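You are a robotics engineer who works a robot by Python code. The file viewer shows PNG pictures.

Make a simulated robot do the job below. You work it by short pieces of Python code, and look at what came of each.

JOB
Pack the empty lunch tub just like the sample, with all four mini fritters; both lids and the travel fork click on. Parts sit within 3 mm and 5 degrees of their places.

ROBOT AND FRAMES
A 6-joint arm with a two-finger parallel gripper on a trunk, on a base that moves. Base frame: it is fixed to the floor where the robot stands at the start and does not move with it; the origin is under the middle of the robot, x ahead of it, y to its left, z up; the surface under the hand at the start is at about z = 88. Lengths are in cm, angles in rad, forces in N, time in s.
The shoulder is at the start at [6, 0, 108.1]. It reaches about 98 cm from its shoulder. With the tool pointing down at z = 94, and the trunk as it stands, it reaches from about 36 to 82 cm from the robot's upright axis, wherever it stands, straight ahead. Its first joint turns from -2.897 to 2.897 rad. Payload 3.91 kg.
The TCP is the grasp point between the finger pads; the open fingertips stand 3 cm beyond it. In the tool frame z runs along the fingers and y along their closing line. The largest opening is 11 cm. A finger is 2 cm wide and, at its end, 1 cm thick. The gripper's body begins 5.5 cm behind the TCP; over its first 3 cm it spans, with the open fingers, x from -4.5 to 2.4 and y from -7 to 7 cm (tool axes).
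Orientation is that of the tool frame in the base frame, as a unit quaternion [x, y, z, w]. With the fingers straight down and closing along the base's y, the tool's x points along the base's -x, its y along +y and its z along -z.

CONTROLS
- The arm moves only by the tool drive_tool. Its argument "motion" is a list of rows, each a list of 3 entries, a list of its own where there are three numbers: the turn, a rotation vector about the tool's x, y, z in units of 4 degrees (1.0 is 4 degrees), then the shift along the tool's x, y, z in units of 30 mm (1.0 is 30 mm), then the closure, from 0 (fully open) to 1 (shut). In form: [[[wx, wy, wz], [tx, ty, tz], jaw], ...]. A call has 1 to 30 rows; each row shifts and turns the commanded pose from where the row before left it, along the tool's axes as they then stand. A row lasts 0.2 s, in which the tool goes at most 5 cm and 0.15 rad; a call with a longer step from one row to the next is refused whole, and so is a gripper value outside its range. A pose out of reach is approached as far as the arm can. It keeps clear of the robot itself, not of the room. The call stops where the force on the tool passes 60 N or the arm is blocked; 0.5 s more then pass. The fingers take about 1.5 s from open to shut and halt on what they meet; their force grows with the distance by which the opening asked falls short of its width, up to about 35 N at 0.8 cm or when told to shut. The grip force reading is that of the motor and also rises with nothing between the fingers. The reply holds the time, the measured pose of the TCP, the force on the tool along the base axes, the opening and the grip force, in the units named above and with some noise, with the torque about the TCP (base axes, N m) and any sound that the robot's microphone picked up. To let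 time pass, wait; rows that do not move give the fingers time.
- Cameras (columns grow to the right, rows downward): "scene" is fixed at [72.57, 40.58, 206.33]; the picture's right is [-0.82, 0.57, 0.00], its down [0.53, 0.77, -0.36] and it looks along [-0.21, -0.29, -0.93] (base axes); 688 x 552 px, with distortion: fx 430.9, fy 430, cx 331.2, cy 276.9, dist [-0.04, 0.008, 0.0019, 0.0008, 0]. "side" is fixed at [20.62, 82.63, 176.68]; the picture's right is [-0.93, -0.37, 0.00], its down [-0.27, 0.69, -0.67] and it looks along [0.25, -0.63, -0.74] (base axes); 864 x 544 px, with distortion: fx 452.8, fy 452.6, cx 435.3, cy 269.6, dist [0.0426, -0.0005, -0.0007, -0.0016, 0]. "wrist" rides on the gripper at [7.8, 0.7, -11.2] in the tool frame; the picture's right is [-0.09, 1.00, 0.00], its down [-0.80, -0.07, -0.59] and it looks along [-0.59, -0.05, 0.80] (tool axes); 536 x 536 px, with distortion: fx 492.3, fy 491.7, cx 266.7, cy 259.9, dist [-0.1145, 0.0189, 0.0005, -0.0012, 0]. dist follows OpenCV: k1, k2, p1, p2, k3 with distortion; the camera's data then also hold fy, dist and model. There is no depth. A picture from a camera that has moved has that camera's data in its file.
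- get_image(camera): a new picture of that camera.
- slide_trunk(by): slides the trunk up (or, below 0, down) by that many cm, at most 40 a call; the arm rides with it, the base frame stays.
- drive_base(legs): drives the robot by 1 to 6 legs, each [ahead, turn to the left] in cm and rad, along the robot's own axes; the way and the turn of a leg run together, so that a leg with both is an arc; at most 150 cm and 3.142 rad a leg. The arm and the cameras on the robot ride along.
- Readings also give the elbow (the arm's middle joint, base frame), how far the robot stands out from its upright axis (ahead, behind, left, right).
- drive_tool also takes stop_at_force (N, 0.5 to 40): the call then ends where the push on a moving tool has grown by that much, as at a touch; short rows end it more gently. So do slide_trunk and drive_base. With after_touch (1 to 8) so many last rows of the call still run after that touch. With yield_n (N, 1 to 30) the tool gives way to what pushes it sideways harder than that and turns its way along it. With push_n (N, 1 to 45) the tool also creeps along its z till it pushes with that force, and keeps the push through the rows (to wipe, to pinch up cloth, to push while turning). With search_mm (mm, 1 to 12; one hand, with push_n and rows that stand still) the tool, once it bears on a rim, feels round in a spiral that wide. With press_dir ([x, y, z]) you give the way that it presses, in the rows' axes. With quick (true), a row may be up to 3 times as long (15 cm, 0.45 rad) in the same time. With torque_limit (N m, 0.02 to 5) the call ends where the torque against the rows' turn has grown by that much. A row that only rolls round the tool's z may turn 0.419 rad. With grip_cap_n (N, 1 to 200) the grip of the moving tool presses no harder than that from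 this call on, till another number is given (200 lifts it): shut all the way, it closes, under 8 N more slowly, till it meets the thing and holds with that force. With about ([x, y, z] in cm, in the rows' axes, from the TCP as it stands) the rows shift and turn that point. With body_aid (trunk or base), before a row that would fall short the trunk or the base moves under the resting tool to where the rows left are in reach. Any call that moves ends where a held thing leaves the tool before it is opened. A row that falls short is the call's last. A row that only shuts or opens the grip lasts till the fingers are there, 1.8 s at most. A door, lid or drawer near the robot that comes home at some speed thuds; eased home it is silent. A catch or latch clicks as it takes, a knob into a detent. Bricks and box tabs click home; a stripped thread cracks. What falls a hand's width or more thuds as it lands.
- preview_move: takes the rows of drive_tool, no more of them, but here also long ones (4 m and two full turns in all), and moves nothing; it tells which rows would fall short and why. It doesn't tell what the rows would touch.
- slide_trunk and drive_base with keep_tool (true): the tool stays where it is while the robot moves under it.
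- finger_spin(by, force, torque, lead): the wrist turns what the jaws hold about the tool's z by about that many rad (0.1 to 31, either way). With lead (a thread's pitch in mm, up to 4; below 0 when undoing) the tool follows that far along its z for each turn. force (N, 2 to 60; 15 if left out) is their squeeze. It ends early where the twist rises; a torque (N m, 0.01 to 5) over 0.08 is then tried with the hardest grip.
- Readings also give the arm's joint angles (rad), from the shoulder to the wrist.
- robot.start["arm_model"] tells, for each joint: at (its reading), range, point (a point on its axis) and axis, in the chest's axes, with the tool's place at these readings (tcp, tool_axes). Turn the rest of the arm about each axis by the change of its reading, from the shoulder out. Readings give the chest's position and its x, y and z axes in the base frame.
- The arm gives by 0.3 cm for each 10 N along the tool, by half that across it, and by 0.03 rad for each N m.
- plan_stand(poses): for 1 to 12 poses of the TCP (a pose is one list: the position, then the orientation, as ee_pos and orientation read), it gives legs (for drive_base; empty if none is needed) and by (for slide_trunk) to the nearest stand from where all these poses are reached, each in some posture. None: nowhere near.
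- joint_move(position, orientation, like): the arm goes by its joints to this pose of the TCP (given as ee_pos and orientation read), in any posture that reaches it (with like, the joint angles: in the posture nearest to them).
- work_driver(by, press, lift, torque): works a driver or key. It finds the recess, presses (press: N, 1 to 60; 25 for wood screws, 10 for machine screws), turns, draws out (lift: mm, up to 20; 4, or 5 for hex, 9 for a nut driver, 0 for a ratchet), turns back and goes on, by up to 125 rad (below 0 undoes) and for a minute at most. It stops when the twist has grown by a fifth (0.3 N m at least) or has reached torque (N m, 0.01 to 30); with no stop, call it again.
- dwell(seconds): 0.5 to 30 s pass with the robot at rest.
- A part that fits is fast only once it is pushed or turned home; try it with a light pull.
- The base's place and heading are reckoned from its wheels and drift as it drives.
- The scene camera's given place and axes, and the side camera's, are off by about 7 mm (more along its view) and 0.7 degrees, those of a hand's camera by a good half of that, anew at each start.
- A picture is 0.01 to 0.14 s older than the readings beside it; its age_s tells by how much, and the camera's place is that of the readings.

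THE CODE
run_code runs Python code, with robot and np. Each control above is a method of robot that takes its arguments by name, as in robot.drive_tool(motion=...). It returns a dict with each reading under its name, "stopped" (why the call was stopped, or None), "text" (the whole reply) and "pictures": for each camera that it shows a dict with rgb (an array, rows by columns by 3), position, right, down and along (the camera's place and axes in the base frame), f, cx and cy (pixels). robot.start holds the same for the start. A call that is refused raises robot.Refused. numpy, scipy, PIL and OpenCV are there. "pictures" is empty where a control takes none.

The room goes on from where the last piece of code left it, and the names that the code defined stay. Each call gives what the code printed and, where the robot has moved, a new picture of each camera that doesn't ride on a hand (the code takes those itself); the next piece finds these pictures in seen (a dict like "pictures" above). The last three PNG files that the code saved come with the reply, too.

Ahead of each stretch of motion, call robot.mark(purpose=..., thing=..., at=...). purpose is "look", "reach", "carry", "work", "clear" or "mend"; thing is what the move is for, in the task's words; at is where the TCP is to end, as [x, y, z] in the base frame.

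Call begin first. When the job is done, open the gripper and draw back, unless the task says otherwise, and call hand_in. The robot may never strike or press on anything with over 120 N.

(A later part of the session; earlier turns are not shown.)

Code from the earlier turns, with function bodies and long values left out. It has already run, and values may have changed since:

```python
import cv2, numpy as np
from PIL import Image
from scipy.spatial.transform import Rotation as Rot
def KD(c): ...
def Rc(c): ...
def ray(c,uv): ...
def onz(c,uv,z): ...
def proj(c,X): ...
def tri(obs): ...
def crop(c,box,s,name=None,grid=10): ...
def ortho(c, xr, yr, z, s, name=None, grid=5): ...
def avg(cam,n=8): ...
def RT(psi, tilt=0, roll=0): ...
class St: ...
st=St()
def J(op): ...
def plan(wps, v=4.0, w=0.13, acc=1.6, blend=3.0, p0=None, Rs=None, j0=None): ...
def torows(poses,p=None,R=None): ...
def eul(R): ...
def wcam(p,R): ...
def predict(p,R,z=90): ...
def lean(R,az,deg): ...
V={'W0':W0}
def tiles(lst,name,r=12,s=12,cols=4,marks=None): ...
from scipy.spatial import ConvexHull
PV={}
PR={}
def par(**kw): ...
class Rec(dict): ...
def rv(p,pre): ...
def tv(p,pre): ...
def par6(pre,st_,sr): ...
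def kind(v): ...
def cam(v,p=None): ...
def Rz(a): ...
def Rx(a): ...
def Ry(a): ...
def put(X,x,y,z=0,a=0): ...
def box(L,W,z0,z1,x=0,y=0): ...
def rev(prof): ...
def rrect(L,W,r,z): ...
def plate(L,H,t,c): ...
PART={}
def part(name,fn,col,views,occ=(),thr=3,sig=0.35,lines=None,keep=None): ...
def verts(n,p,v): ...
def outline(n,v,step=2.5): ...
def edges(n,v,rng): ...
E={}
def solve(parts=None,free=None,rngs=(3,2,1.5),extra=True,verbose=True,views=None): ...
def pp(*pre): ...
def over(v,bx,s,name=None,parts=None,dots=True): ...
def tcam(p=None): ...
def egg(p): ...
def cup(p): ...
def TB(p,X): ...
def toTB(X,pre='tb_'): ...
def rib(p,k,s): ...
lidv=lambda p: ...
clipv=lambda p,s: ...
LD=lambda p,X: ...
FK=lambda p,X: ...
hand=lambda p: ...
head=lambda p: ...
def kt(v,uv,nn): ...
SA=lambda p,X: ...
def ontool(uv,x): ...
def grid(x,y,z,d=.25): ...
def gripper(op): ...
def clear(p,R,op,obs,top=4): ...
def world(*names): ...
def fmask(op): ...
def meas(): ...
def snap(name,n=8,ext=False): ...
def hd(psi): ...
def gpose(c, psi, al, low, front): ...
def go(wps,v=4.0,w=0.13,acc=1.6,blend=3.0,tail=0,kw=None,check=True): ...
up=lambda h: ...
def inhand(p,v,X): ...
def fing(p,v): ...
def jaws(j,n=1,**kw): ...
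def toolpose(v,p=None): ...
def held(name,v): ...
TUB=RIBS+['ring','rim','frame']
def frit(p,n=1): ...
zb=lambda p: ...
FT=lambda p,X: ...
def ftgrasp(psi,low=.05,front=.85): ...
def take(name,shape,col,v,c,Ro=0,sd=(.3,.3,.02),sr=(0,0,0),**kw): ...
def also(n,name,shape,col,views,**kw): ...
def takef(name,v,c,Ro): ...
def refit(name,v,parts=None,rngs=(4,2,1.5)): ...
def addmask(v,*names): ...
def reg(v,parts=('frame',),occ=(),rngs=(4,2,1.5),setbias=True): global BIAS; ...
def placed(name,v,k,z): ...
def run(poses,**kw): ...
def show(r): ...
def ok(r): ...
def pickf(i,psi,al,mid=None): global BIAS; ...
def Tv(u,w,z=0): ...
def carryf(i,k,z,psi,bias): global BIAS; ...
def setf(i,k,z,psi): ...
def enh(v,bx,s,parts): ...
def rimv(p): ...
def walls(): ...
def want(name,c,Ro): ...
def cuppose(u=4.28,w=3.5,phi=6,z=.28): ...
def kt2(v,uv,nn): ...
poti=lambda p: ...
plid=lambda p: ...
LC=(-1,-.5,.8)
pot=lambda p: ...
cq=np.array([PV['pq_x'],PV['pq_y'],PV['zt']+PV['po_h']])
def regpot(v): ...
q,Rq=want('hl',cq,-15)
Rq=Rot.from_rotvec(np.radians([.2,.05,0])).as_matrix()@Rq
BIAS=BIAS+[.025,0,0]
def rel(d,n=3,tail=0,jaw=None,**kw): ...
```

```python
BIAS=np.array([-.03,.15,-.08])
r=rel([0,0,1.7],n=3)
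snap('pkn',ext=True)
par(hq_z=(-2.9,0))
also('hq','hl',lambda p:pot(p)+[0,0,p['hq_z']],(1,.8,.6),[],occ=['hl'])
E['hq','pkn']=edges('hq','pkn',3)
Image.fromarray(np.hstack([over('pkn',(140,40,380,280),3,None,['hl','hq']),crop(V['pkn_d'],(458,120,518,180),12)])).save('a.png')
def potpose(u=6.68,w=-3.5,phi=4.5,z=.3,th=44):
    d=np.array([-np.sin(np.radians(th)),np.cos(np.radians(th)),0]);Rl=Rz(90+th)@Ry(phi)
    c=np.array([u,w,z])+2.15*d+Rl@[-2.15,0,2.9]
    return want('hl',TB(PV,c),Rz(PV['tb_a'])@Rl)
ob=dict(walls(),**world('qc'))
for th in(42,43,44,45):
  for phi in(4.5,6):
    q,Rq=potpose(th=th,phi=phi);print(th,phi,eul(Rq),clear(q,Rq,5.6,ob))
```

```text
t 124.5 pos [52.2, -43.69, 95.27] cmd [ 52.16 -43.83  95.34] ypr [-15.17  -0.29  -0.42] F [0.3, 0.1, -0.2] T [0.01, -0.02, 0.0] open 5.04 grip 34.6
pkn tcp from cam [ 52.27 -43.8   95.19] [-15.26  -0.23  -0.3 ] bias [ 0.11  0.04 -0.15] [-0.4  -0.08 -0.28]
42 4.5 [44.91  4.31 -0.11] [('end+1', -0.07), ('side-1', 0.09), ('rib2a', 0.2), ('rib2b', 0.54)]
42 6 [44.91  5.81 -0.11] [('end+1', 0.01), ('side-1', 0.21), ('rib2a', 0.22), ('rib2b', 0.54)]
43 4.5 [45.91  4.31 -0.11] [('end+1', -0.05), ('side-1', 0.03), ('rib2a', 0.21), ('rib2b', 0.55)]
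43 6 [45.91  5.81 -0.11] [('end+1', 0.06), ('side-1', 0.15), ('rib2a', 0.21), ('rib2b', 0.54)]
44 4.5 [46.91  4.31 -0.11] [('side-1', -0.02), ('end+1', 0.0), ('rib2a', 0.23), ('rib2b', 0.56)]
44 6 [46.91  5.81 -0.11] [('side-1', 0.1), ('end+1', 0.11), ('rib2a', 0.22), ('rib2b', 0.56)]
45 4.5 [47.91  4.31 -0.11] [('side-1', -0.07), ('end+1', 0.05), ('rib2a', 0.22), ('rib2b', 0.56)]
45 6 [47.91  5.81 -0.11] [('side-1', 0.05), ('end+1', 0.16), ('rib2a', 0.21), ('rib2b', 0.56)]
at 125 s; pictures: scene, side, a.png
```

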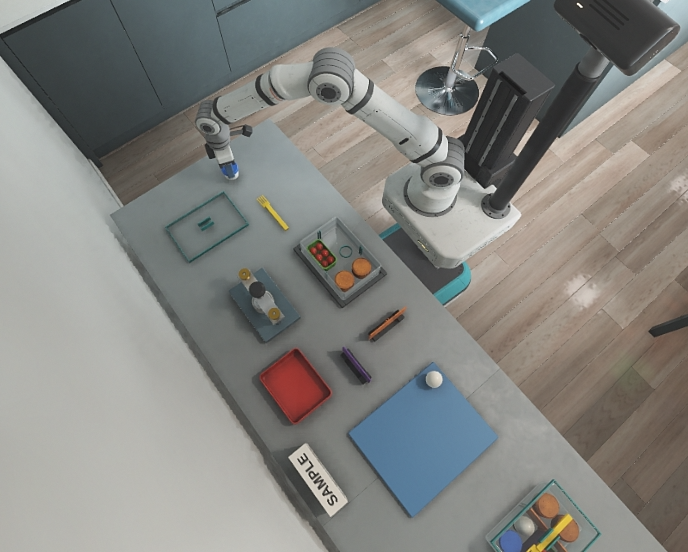

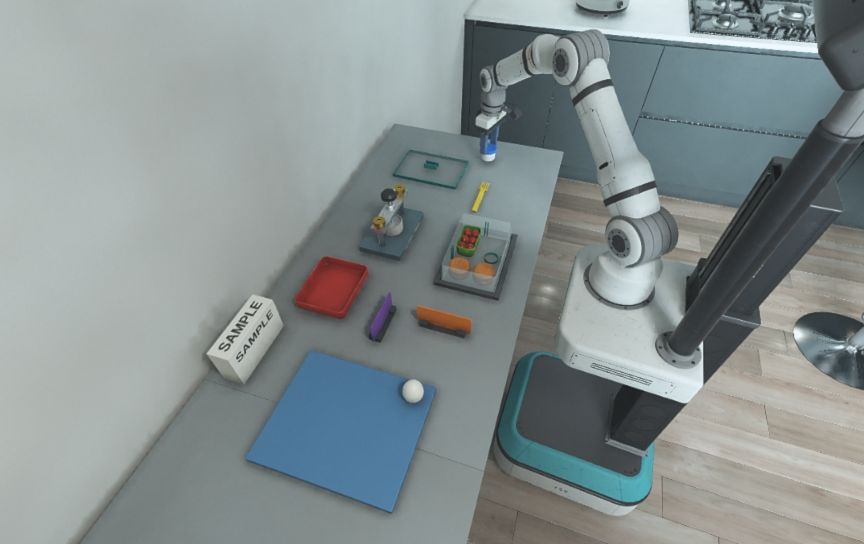

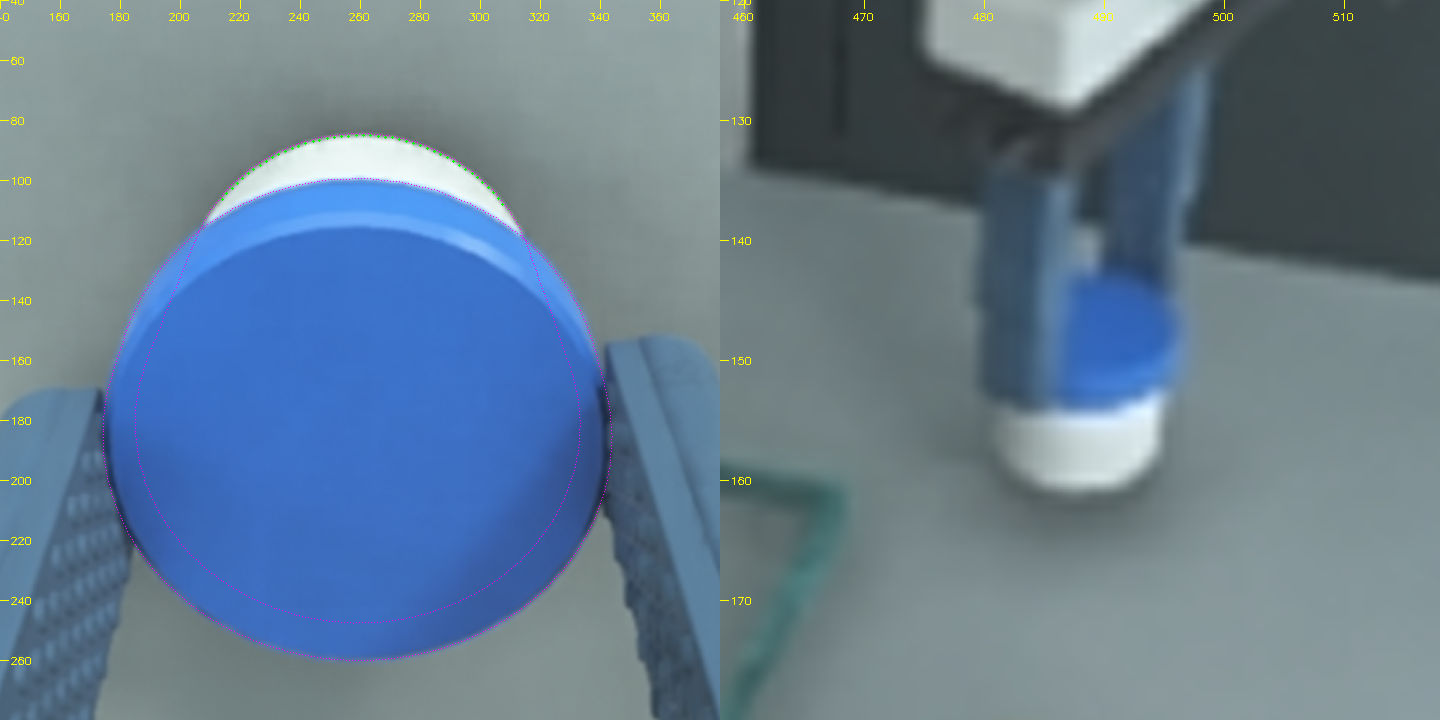

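```python
q,Rq=potpose(6.66,-3.48,6.5)
robot.mark(purpose='carry',thing='dip pot',at=q.tolist())
BIAS=np.array([.0,.1,-.08]);here=st.p+BIAS
ok(go([([here[0]-1.5,here[1]+4,103.],None,None),(q*[1,1,0]+Tv(-.7,.5,103),Rq,None),(q+Tv(-.35,.25,4),Rq,None),(q+Tv(-.2,.1,1.2),Rq,None)],blend=[3,2.2,1],v=3.2,acc=1.0))
snap('pko');refit('hl','pko');print(toTB(held('hl','pko')[0]))
reg('pko',('frame','rib2a'),occ=['hl','hq'],rngs=(7,4,2));print(toTB(held('hl','pko')[0]))
over('pko',(0,0,536,350),2.4,'a.png',['hl','hq','qc']+TUB)
```

```text
rows 20 t 128.9 pos [39.36, -4.52, 95.48] cmd [38.98 -4.74 95.83] ypr [46.74  6.76 -0.33] F [-0.2, 0.2, -0.6] T [-0.02, 0.0, -0.02] open 5.04 grip 34.9
pko tcp from cam [39.43 -4.66 95.27] [46.48  6.75 -0.26] bias [ 0.45  0.08 -0.56] [-0.43  0.19 -0.42]
hl/pko n160 0.15
hl_tx=0.12(0.01)  hl_ty=-0.11(0.01)  hl_tz=-0.04(0.03)  hl_rx=0.05(0.19)  hl_ry=0.13(0.41)  hl_rz=0.00(0.00)
[ 6.282 -2.702  4.142]
frame/pko n237 0.11; rib2a/pko n41 0.36
pko.tx=-0.10(0.01)  pko.ty=0.17(0.01)  pko.tz=-0.01(0.03)  pko.rx=-0.01(0.07)  pko.ry=0.03(0.08)  pko.rz=-0.01(0.05)
bias [ 0.36  0.25 -0.57] [-0.44  0.22 -0.43]
[ 6.112 -2.791  4.128]
at 129 s; pictures: scene, side, a.png
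```

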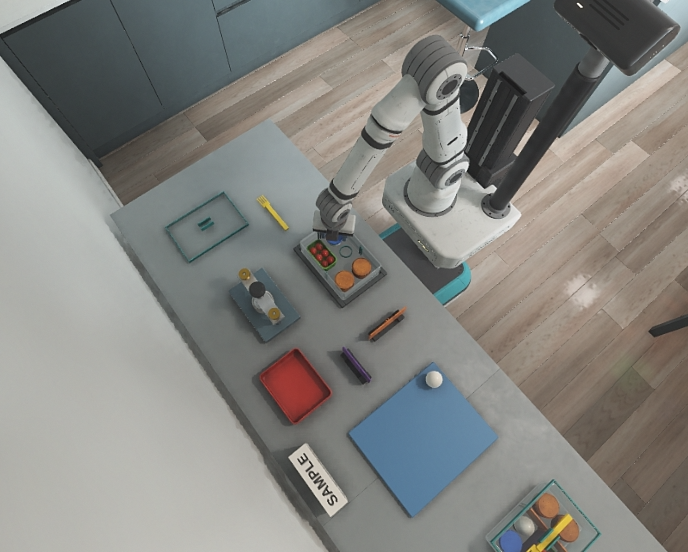

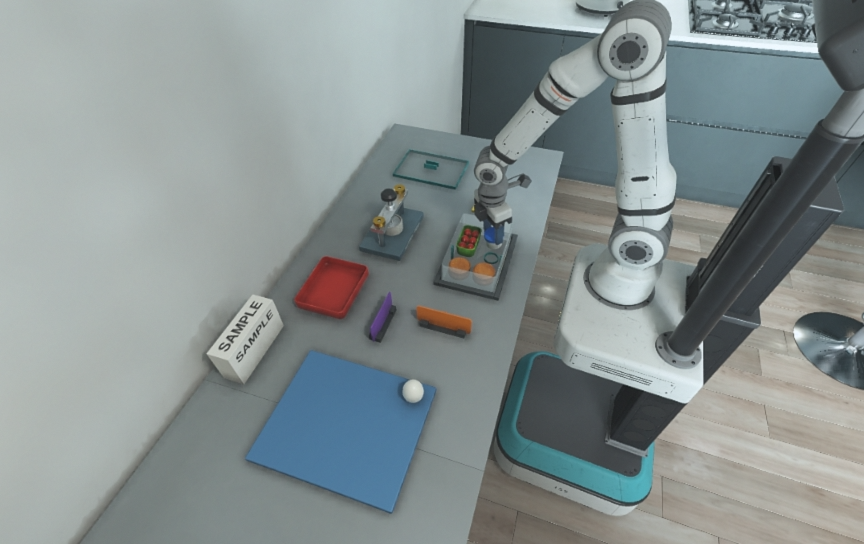

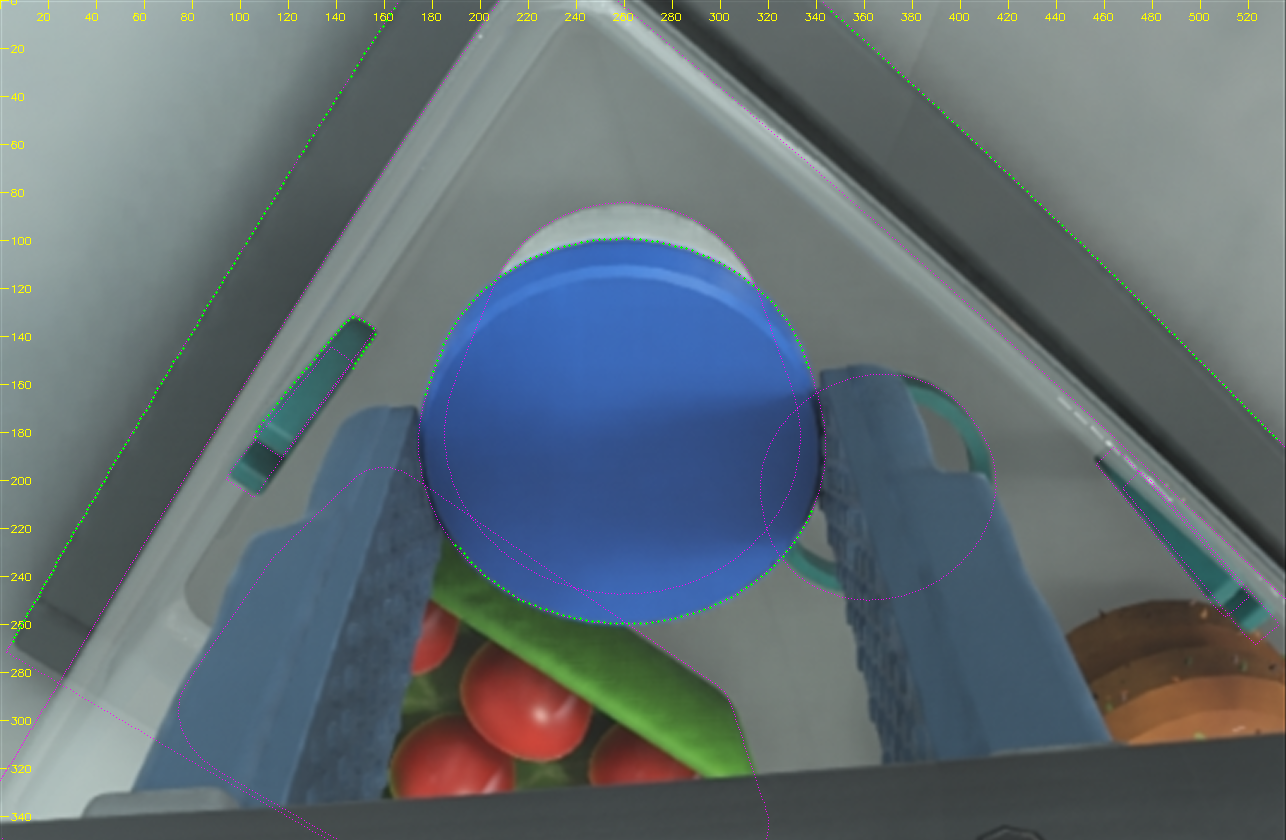

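```python
def rbias(v):
    return Rot.from_matrix(toolpose(v)[1]@V[v]['cmd'][1].T).as_rotvec()
def sync(*vs):
    global BIAS
    b=np.mean([rbias(v) for v in vs],0);st.R=Rot.from_rotvec(b).as_matrix()@st.R;st.p=st.p+BIAS;BIAS=np.zeros(3);print('synced',np.degrees(b))
sync('pkn','pko')
q,Rq=potpose(6.66,-3.48,6.5,z=.28)
ok(go([(q+up(.35),Rq,None),(q,Rq,None)],v=.35,acc=.3,blend=.15))
robot.mark(purpose='clear',thing='dip pot',at=q.tolist())
jaws(J(5.6));snap('pkp')
reg('pkp',('frame','rib2a'),occ=['hl','hq'],rngs=(7,4,2))
par(qp_u=(6.66,.5),qp_w=(-3.48,.5),qp_z=(3.2,.1))
part('qp',lambda p:TB(p,plid(p)+[p['qp_u'],p['qp_w'],p['qp_z']]),LC,[])
part('qpb',lambda p:TB(p,pot(p)+[p['qp_u'],p['qp_w'],p['qp_z']-2.9]),(1,.8,.6),[],occ=['qp'])
refit('qp','pkp',rngs=(8,4,2))
over('pkp',(0,0,536,350),2.4,'a.png',['qp','qpb','qc']+TUB)
```

```text
synced [-0.421  0.072 -0.353]
rows 4 t 130.0 pos [38.85, -4.83, 94.77] cmd [38.89 -4.84 94.54] ypr [47.1   6.3  -0.38] F [0.0, -0.8, -0.4] T [0.05, -0.02, 0.0] open 5.04 grip 34.0
t 130.8 pos [38.87, -4.83, 94.75] cmd [38.89 -4.84 94.54] ypr [47.1   6.3  -0.38] F [0.0, -0.1, 0.2] T [-0.01, 0.0, 0.02] open 5.66 grip 0.1
    ['mean force: [-0.03, 0.04, 0.1]']
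pkp tcp from cam [38.96 -4.9  94.62] [46.95  6.18 -0.19] bias [ 0.06 -0.06  0.08] [ 0.09 -0.12  0.04]
frame/pkp n252 0.17; rib2a/pkp n37 0.42
pkp.tx=-0.08(0.01)  pkp.ty=0.10(0.01)  pkp.tz=0.08(0.03)  pkp.rx=-0.11(0.07)  pkp.ry=-0.00(0.08)  pkp.rz=0.03(0.05)
bias [-0.01  0.04  0.16] [-0.02 -0.12  0.07]
qp/pkp n211 0.16; qpb/pkp n7 1.47
qp_u=6.50(0.01)  qp_w=-3.29(0.01)  qp_z=3.35(0.02)
at 131 s; pictures: scene, side, a.png
```

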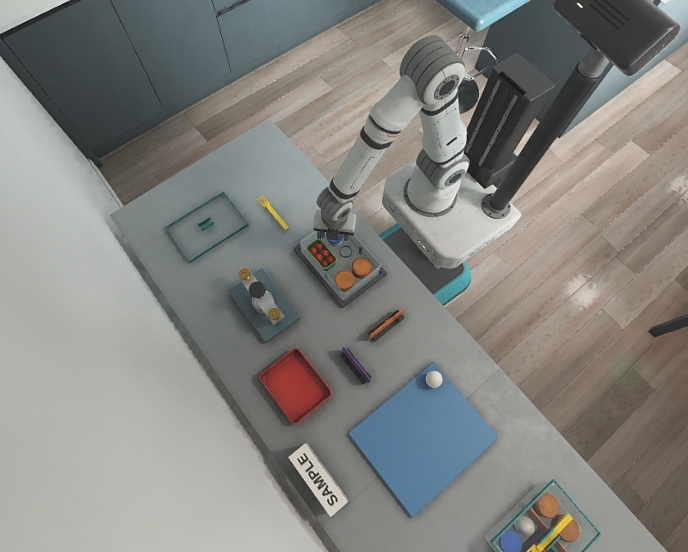

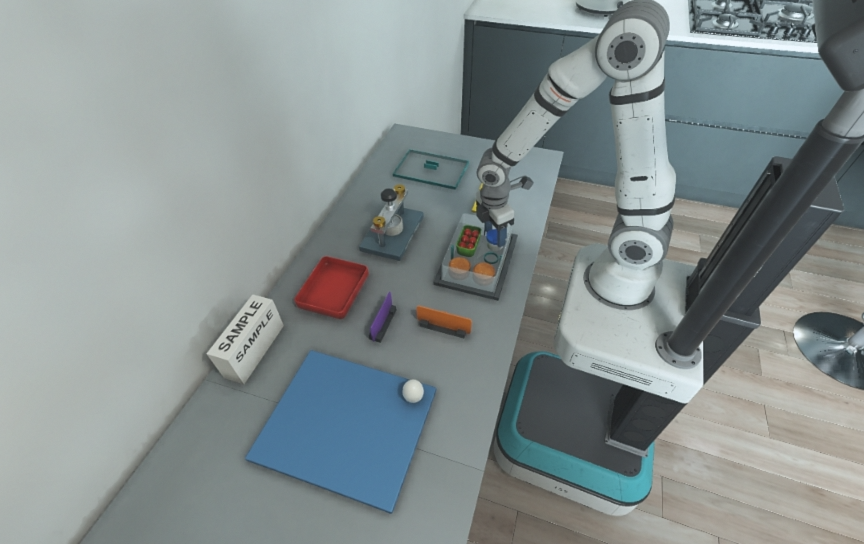

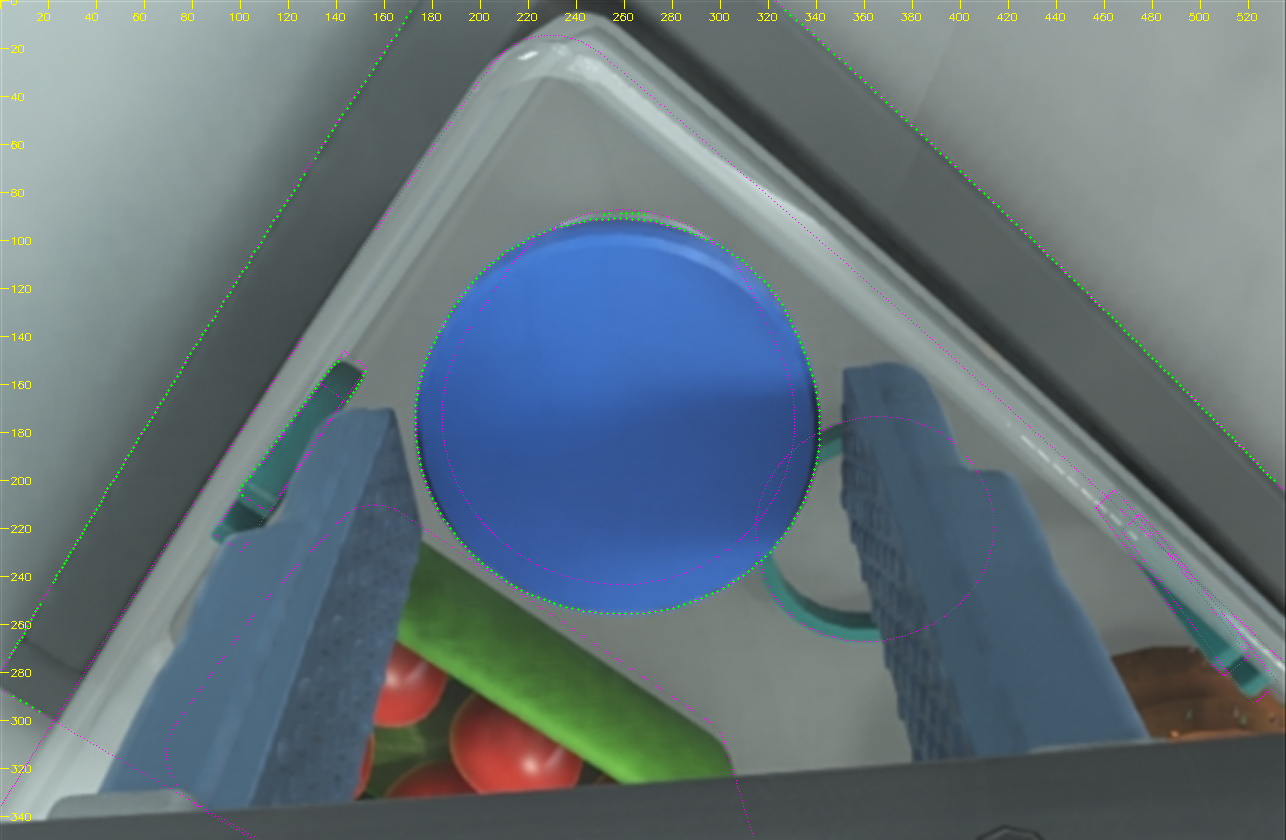

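```python
snap('pkq');print(np.abs(V['pkq']['rgb'].astype(int)-V['pkp']['rgb']).max())
PART['hq']['views']=[];PART['hl']['views']=[]
for v,o in(('pko','hl'),('pkp','qp')):
    for n in('ring','qc'):PART[n]['views'].append(v);PART[n]['occ'].append((o,v))
PART['rib2a']['keep']=lambda v,uv,nn:(uv[:,1]<(175 if v=='pko' else 195))|(v not in('pko','pkp'))
PART['qp']['views']=['pkp'];PART['qpb']['views']=[]
for n in('pq','pqi'):PART[n]['views']=['pol']
par(qp_z=(3.2,.04),sp_z=(4.2,.04))
PART['spl']['fn']=lambda p:SA(p,plid(p)+[p['sp_u'],p['sp_w'],p['sp_z']-p['pl_h']])
solve(rngs=(3,2,1.5),verbose=False);pp('he_','zt','fm_','tb_','rb_','rg_','pko.','pkp.','qp_','qc_','sp_','su_','se_','sf_','s1_','s2_','pl_','sl_','ld_')
over('pkp',(0,0,536,350),2.4,'a.png',['qp','qpb','qc']+TUB)
over('D',(230,130,430,270),6,'b.png',['spl','slid','segg','sod'])
```

```text
pkq tcp from cam [38.96 -4.9  94.62] [46.95  6.18 -0.19] bias [ 0.06 -0.06  0.08] [ 0.09 -0.12  0.04]
6
he_tx=-0.30(0.02)  he_ty=0.16(0.01)  he_tz=0.21(0.05)  he_rx=-0.27(0.03)  he_ry=-0.32(0.03)  he_rz=0.31(0.03)
zt=88.10(0.06)
fm_x=41.43(0.02)  fm_y=1.23(0.02)  fm_a=-87.04(0.04)  fm_L=23.50(0.02)  fm_W=17.09(0.02)  fm_h=1.08(0.03)
tb_x=41.41(0.02)  tb_y=1.25(0.02)  tb_a=-87.07(0.05)  tb_L=20.47(0.02)  tb_W=13.82(0.03)  tb_H=6.55(0.02)  tb_r=0.75(0.04)  tb_f=0.32(0.02)
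rb_u=-1.85(0.01)  rb_s=0.35(0.00)  rb_t=0.27(0.00)  rb_d=0.44(0.01)  rb_w=6.41(0.01)  rb_e=9.72(0.01)  rb_h=5.28(0.02)
rg_u=1.40(0.01)  rg_w=-3.51(0.01)  rg_R=1.95(0.01)  rg_r=1.70(0.00)  rg_h=0.53(0.03)
pko.tx=-0.08(0.02)  pko.ty=0.09(0.02)  pko.tz=-0.04(0.02)  pko.rx=0.04(0.07)  pko.ry=0.06(0.08)  pko.rz=-0.00(0.05)
pkp.tx=-0.07(0.02)  pkp.ty=0.02(0.02)  pkp.tz=-0.02(0.02)  pkp.rx=-0.06(0.07)  pkp.ry=0.02(0.08)  pkp.rz=0.04(0.05)
qp_u=6.53(0.02)  qp_w=-3.33(0.02)  qp_z=3.22(0.03)
qc_u=4.13(0.01)  qc_w=3.52(0.02)  qc_z=0.34(0.04)  qc_a=-0.17(0.14)
sp_u=6.70(0.03)  sp_w=-3.57(0.03)  sp_z=4.20(0.04)
su_u=4.29(0.03)  su_w=3.50(0.03)  su_a=0.03(0.32)
se_u=1.43(0.08)  se_w=-3.54(0.04)  se_z=0.09(0.23)
sf_u=-7.55(0.03)  sf_w=-0.09(0.04)  sf_z=1.16(0.12)
s1_u=-6.16(0.02)  s1_w=-3.26(0.03)
s2_u=-6.17(0.02)  s2_w=3.15(0.03)
pl_R=2.57(0.01)  pl_h=1.03(0.05)  pl_c=0.09(0.04)
sl_z=5.80(0.07)
ld_x=67.94(0.04)  ld_y=-32.27(0.03)  ld_a=1.61(0.29)  ld_L=21.53(0.05)  ld_W=14.85(0.04)  ld_h=0.78(0.07)  ld_t=0.30(0.00)
at 131 s; pictures: a.png, b.png
```

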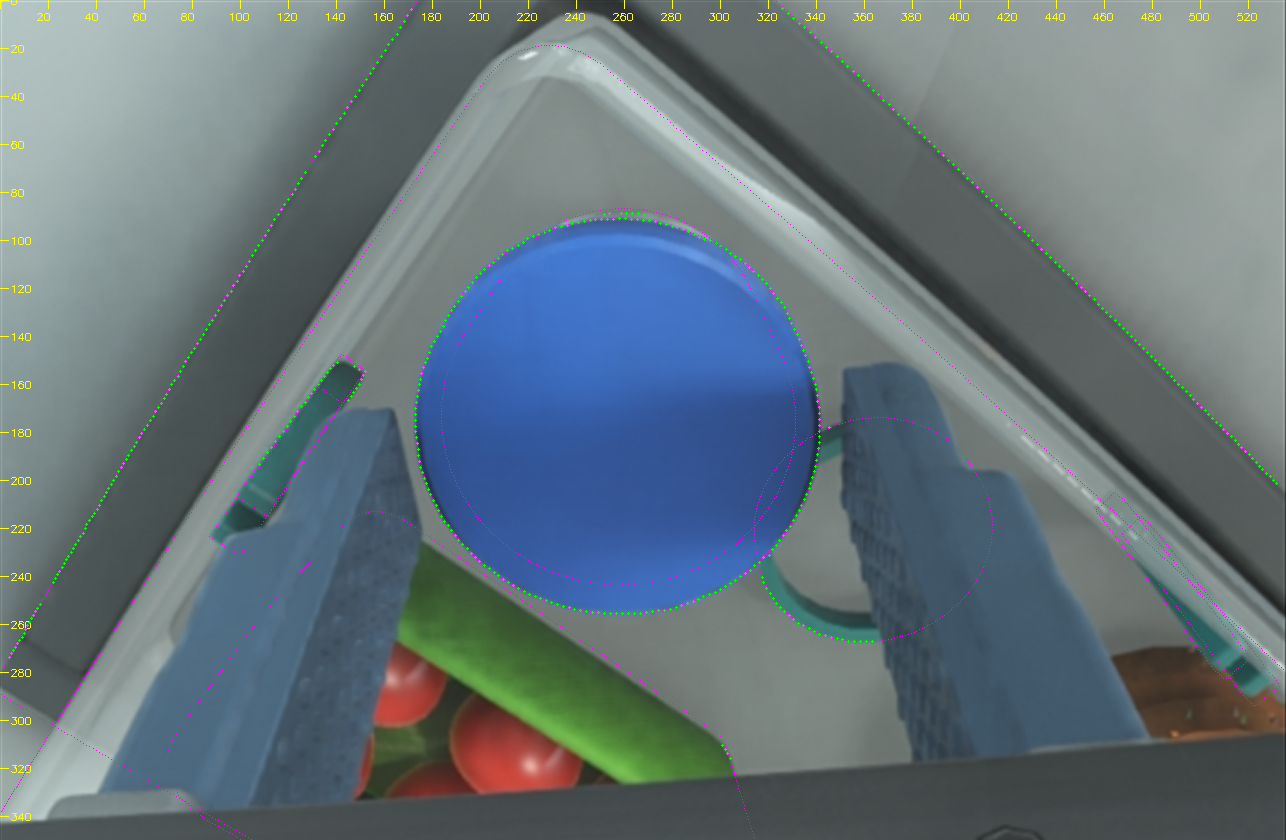

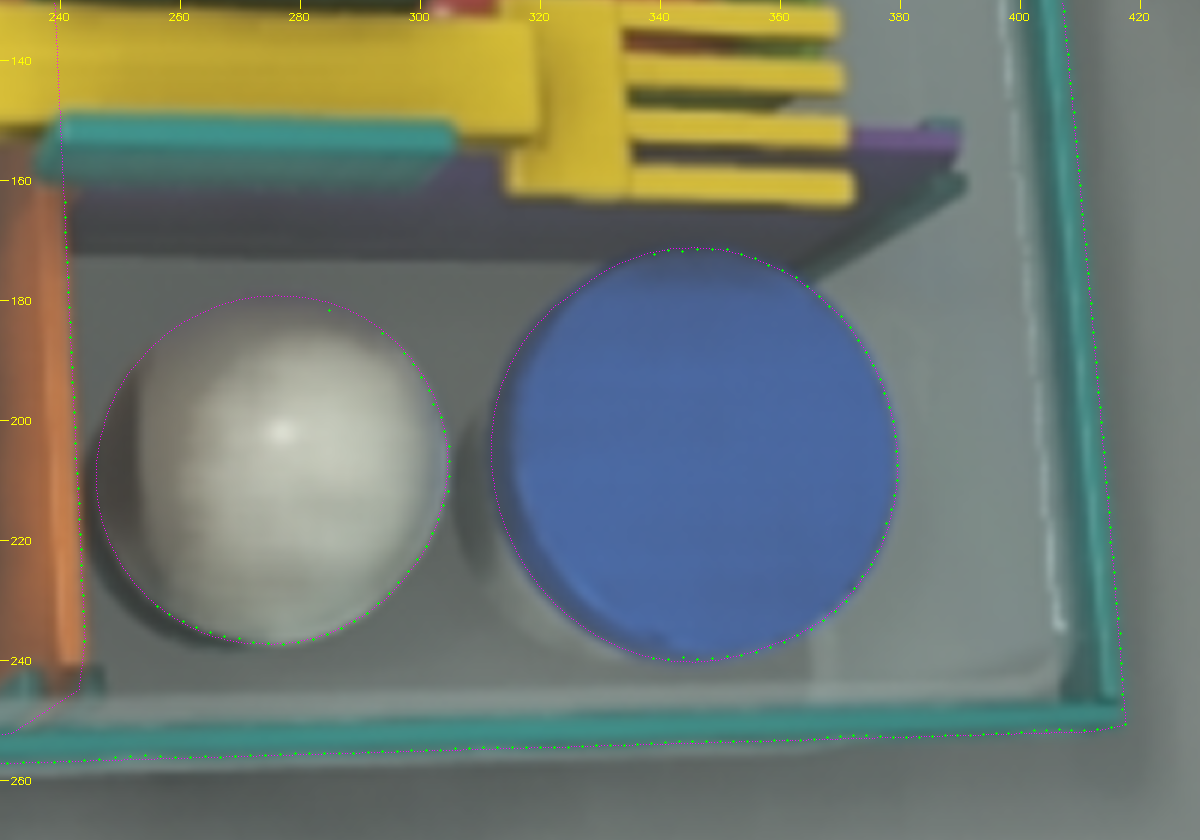

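```python
pt,Rt=toolpose('pkp');d=Tv(6.71-PV['qp_u'],-3.53-PV['qp_w'])
print((TB(PV,[PV['qp_u'],PV['qp_w'],3.85])-pt)@Rt,d,clear(pt+d+up(.04),Rt,5.6,walls()))
robot.mark(purpose='mend',thing='dip pot',at=(pt+d).tolist())
jaws(1.,grip_cap_n=20);rel(d+up(.04),n=2)
snap('pkr');reg('pkr',('frame','ring','qc'),occ=['qp'],rngs=(7,4,2));PV['qp_u']+=.18;PV['qp_w']-=.2;refit('qp','pkr',['qp'],rngs=(8,4,2))
over('pkr',(0,0,536,350),2.4,'a.png',['qp','qpb','qc']+TUB)
```

```text
[ 0.444 -0.03   2.713] [-0.191 -0.189  0.   ] [('side-1', -0.0), ('end+1', 0.11), ('rib2a', 0.26), ('rib2b', 0.6)]
t 131.8 pos [38.82, -4.91, 94.85] cmd [38.89 -4.84 94.54] ypr [47.11  6.36 -0.23] F [0.7, 0.9, -0.2] T [0.01, 0.02, 0.01] open 5.08 grip 21.3
    ['mean force: [-0.32, -0.24, 0.65]']
t 132.5 pos [38.62, -4.96, 94.84] cmd [38.7  -5.03 94.58] ypr [46.95  6.25 -0.29] F [-0.4, 0.2, 0.6] T [0.05, 0.0, 0.0] open 5.08 grip 20.2
pkr tcp from cam [38.82 -5.19 94.8 ] [46.94  6.2  -0.16] bias [ 0.12 -0.16  0.21] [ 0.1  -0.09  0.02]
frame/pkr n249 0.13; ring/pkr n20 1.01; qc/pkr n41 1.01
pkr.tx=-0.13(0.01)  pkr.ty=0.17(0.01)  pkr.tz=-0.23(0.02)  pkr.rx=0.02(0.08)  pkr.ry=0.13(0.08)  pkr.rz=0.03(0.05)
bias [-0.01  0.01 -0.01] [0.12 0.04 0.05]
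qp/pkr n166 0.12
qp_u=6.63(0.01)  qp_w=-3.57(0.01)  qp_z=3.15(0.02)
at 132 s; pictures: scene, side, a.png
```

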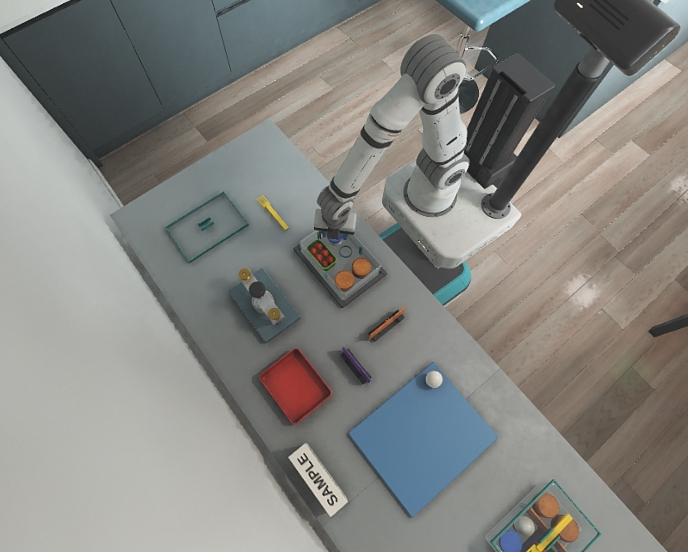

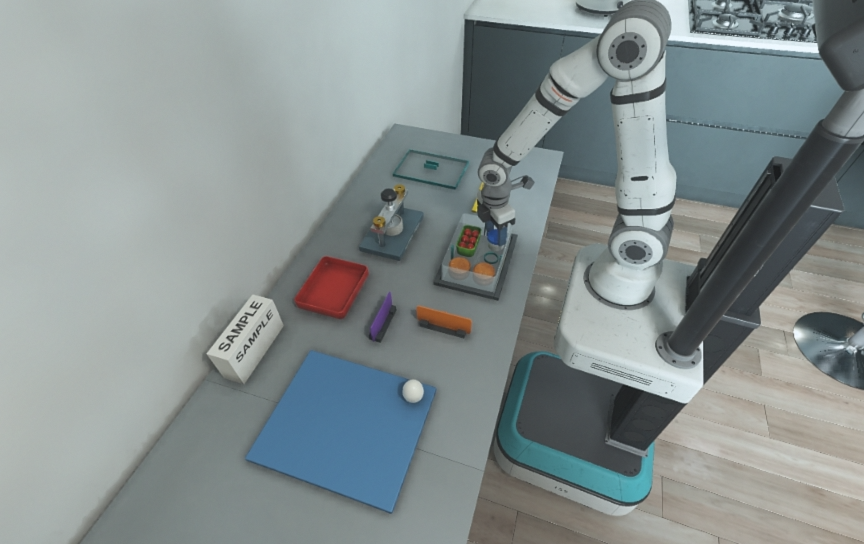

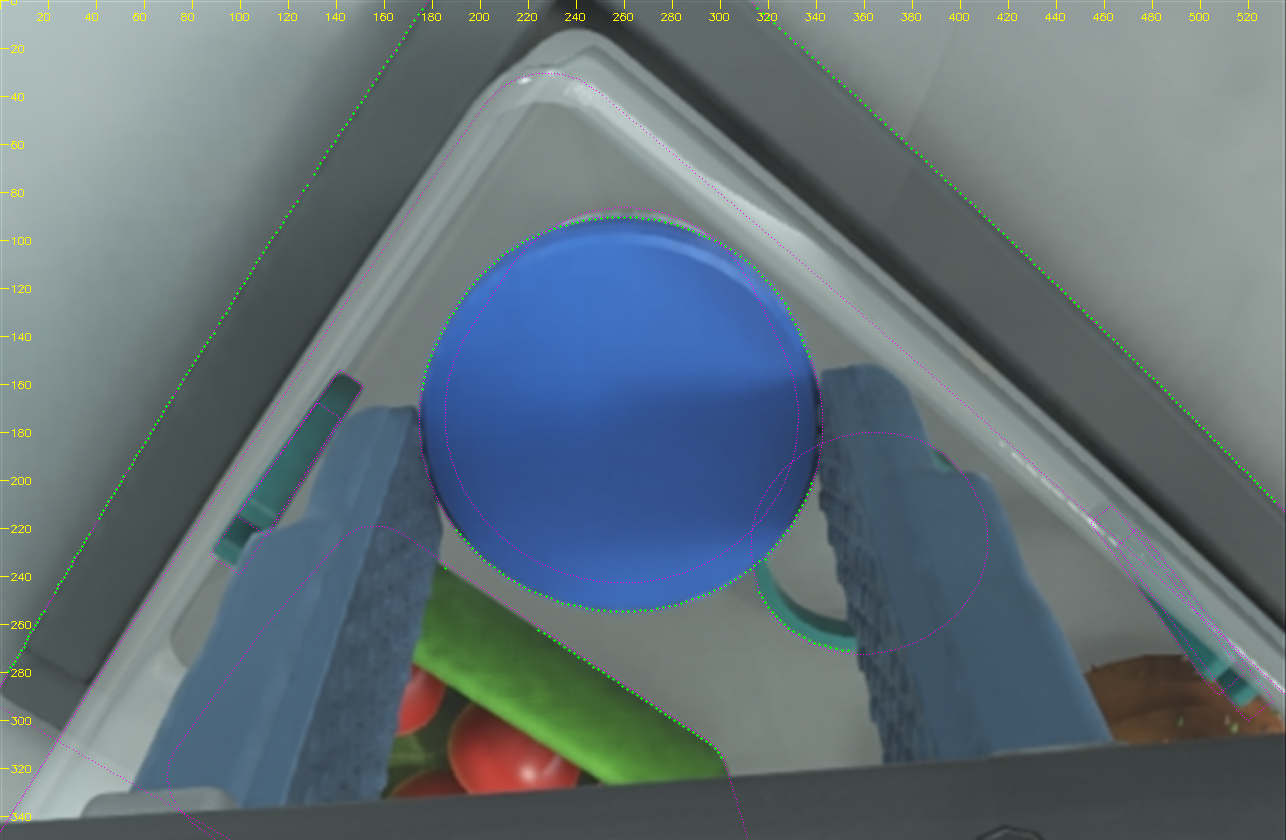

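```python
robot.mark(purpose='clear',thing='dip pot',at=(st.p+up(7)).tolist())
jaws(J(5.5));snap('pks');reg('pks',('frame','ring'),occ=['qp'],rngs=(7,4,2));refit('qp','pks',['qp'],rngs=(4,2))
ob=dict(walls(),**world('qc','qp','q1','q2','q3','q4','ring'));ce=TB(PV,[PV['rg_u'],PV['rg_w'],.3])
EQ={n:ConvexHull(X).equations for n,X in ob.items()};G=gripper(4.9);G=G[G[:,2]>-4.5];res=[]
for psi in range(-150,151,3):
    for al in(-15,-8,.01,8,15):
        for fr in((.75,1) if abs(al)>1 else (.75,1,1.25)):
            p,R=gpose(ce,psi,al,1.3,fr);X=G@R.T+p
            res.append((min((X@e[:,:3].T+e[:,3]).max(1).min() for n,e in EQ.items() if n in('qc','qp','q2','side-1','rib0b')),psi,al,fr))
res.sort(reverse=True)
for r_ in res[:8]+[x for x in res if abs(x[2])<1][:5]+[x for x in res if abs(x[2])==8][:4]:print(np.round(r_,2))
```

```text
t 133.2 pos [38.5, -5.06, 94.78] cmd [38.7  -5.03 94.58] ypr [46.96  6.31 -0.13] F [-0.7, 0.2, 0.2] T [-0.05, 0.0, -0.02] open 5.47 grip 0.1
    ['mean force: [0.09, -0.14, 0.47]']
pks tcp from cam [38.68 -5.22 94.64] [46.93  6.19 -0.23] bias [-0.02 -0.19  0.06] [ 0.05 -0.15  0.03]
frame/pks n259 0.14; ring/pks n18 0.63
pks.tx=-0.06(0.01)  pks.ty=0.14(0.01)  pks.tz=0.09(0.02)  pks.rx=0.05(0.08)  pks.ry=0.00(0.08)  pks.rz=0.04(0.05)
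bias [-0.08 -0.05  0.15] [ 0.11 -0.14  0.07]
qp/pks n196 0.17
qp_u=6.58(0.01)  qp_w=-3.72(0.01)  qp_z=3.29(0.02)
[  0.22  39.   -15.     0.75]
[   0.22 -141.     15.      0.75]
[  0.21  42.   -15.     0.75]
[   0.21 -138.     15.      0.75]
[  0.12  36.   -15.     0.75]
[   0.12 -144.     15.      0.75]
[ 0.09 39.   -8.    0.75]
[   0.09 -141.      8.      0.75]
[  -0.   -138.      0.01    0.75]
[-0.   42.    0.01  1.25]
[  -0.05 -141.      0.01    0.75]
[-0.05 39.    0.01  1.25]
[-0.07 48.    0.01  1.25]
[ 0.09 39.   -8.    0.75]
[   0.09 -141.      8.      0.75]
[ 0.01 36.   -8.    0.75]
[   0.01 -144.      8.      0.75]
at 133 s; pictures: scene, side
```

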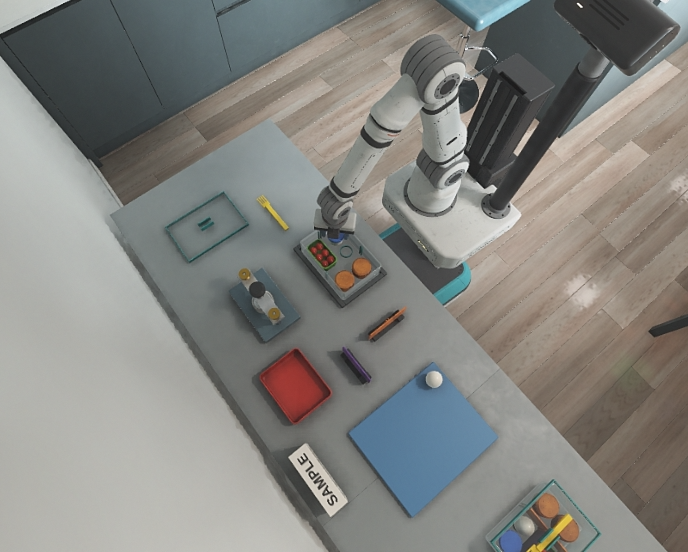

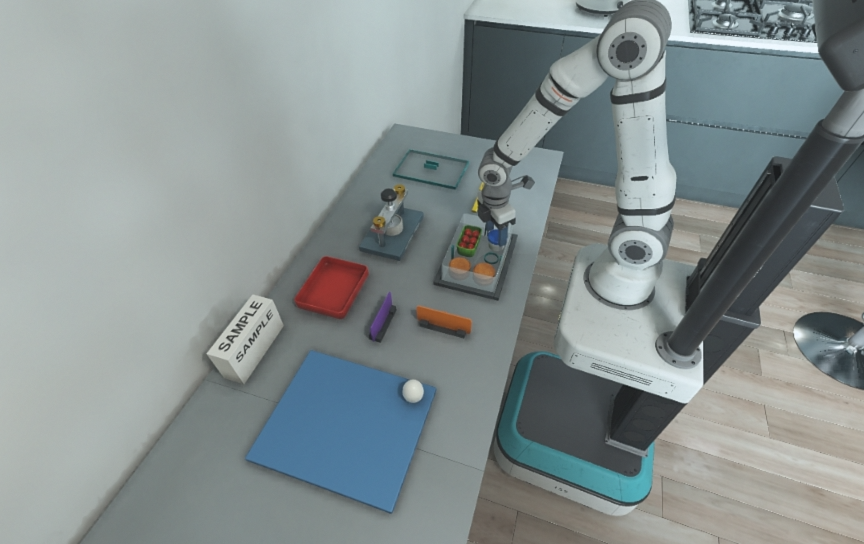

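```python
PART['qc']['views'].append('pks');PART['qc']['occ'].append(('qp','pks'))
for v in('pkp','pkr','pks'):
    PART['rib0b']['views'].append(v);PART['rib0a']['views'].append(v);PART['rim']['views'].append(v)
    if v not in PART['rib2a']['views']:PART['rib2a']['views'].append(v)
PART['rib0a']['views']=[];PART['rib0b']['keep']=lambda v,uv,nn:(nn[:,0]<-.4)&(nn[:,1]>.3)&(uv[:,1]>245)
PART['rib2a']['keep']=lambda v,uv,nn:(uv[:,1]<(175 if v=='pko' else 195))|(v[:2]!='pk')
PART['rim']['keep']=lambda v,uv,nn:((uv[:,0]<90)&(uv[:,1]<278)) if v[:2]=='pk' else kt2(v,uv,nn)
for v in('pkp','pkr','pks'):
    PR[v+'.tz']=(94.62+(v!='pkp')*.04-V[v]['pt'][2],.03);PR[v+'.tx']=(0,.2);PR[v+'.ty']=(0,.2)
    reg(v,('frame','ring','qc','rib2a','rib0b','rim'),rngs=(3,2),setbias=False)
    PV.update(qp_u=6.55,qp_w=-3.33 if v=='pkp' else -3.6);refit('qp',v,['qp'],rngs=(8,4,2));print(toolpose(v)[0])
over('pks',(0,0,536,350),2.4,'a.png',['qp','qpb','qc']+TUB)
d=np.clip(128+2*(V['pks']['rgb'].astype(int)-V['pkr']['rgb']),0,255).astype(np.uint8);crop(d,(0,0,536,350),2,'b.png',20)
```

```text
frame/pkp n247 0.20; ring/pkp n24 0.13; qc/pkp n36 1.70; rib2a/pkp n34 0.10; rib0b/pkp n15 0.18; rim/pkp n43 0.21
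pkp.tx=-0.05(0.01)  pkp.ty=0.04(0.00)  pkp.tz=-0.04(0.01)  pkp.rx=-0.15(0.05)  pkp.ry=0.15(0.07)  pkp.rz=-0.06(0.05)
bias [ 0.2   0.17 -0.01] [-0.06  0.03 -0.01]
qp/pkp n212 0.10
qp_u=6.52(0.01)  qp_w=-3.33(0.01)  qp_z=3.21(0.02)
[38.904 -4.861 94.577]
frame/pkr n248 0.21; ring/pkr n20 0.71; qc/pkr n43 1.24; rib2a/pkr n28 0.09; rib0b/pkr n17 0.19; rim/pkr n39 0.29
pkr.tx=-0.13(0.01)  pkr.ty=0.21(0.00)  pkr.tz=-0.20(0.02)  pkr.rx=-0.15(0.05)  pkr.ry=0.14(0.07)  pkr.rz=-0.07(0.04)
bias [-0.01  0.05  0.01] [-0.05  0.05 -0.04]
qp/pkr n166 0.11
qp_u=6.59(0.01)  qp_w=-3.57(0.01)  qp_z=3.17(0.02)
[38.692 -4.974 94.596]
frame/pks n255 0.14; ring/pks n14 1.38; qc/pks n60 0.15; rib2a/pks n17 0.60; rib0b/pks n2 0.89; rim/pks n35 0.03
pks.tx=-0.06(0.01)  pks.ty=0.12(0.00)  pks.tz=0.01(0.01)  pks.rx=0.07(0.05)  pks.ry=0.05(0.07)  pks.rz=-0.01(0.04)
bias [-0.08 -0.07  0.06] [ 0.12 -0.09  0.02]
qp/pks n194 0.11
qp_u=6.59(0.01)  qp_w=-3.73(0.01)  qp_z=3.22(0.02)
[38.624 -5.093 94.646]
at 133 s; pictures: a.png, b.png
```

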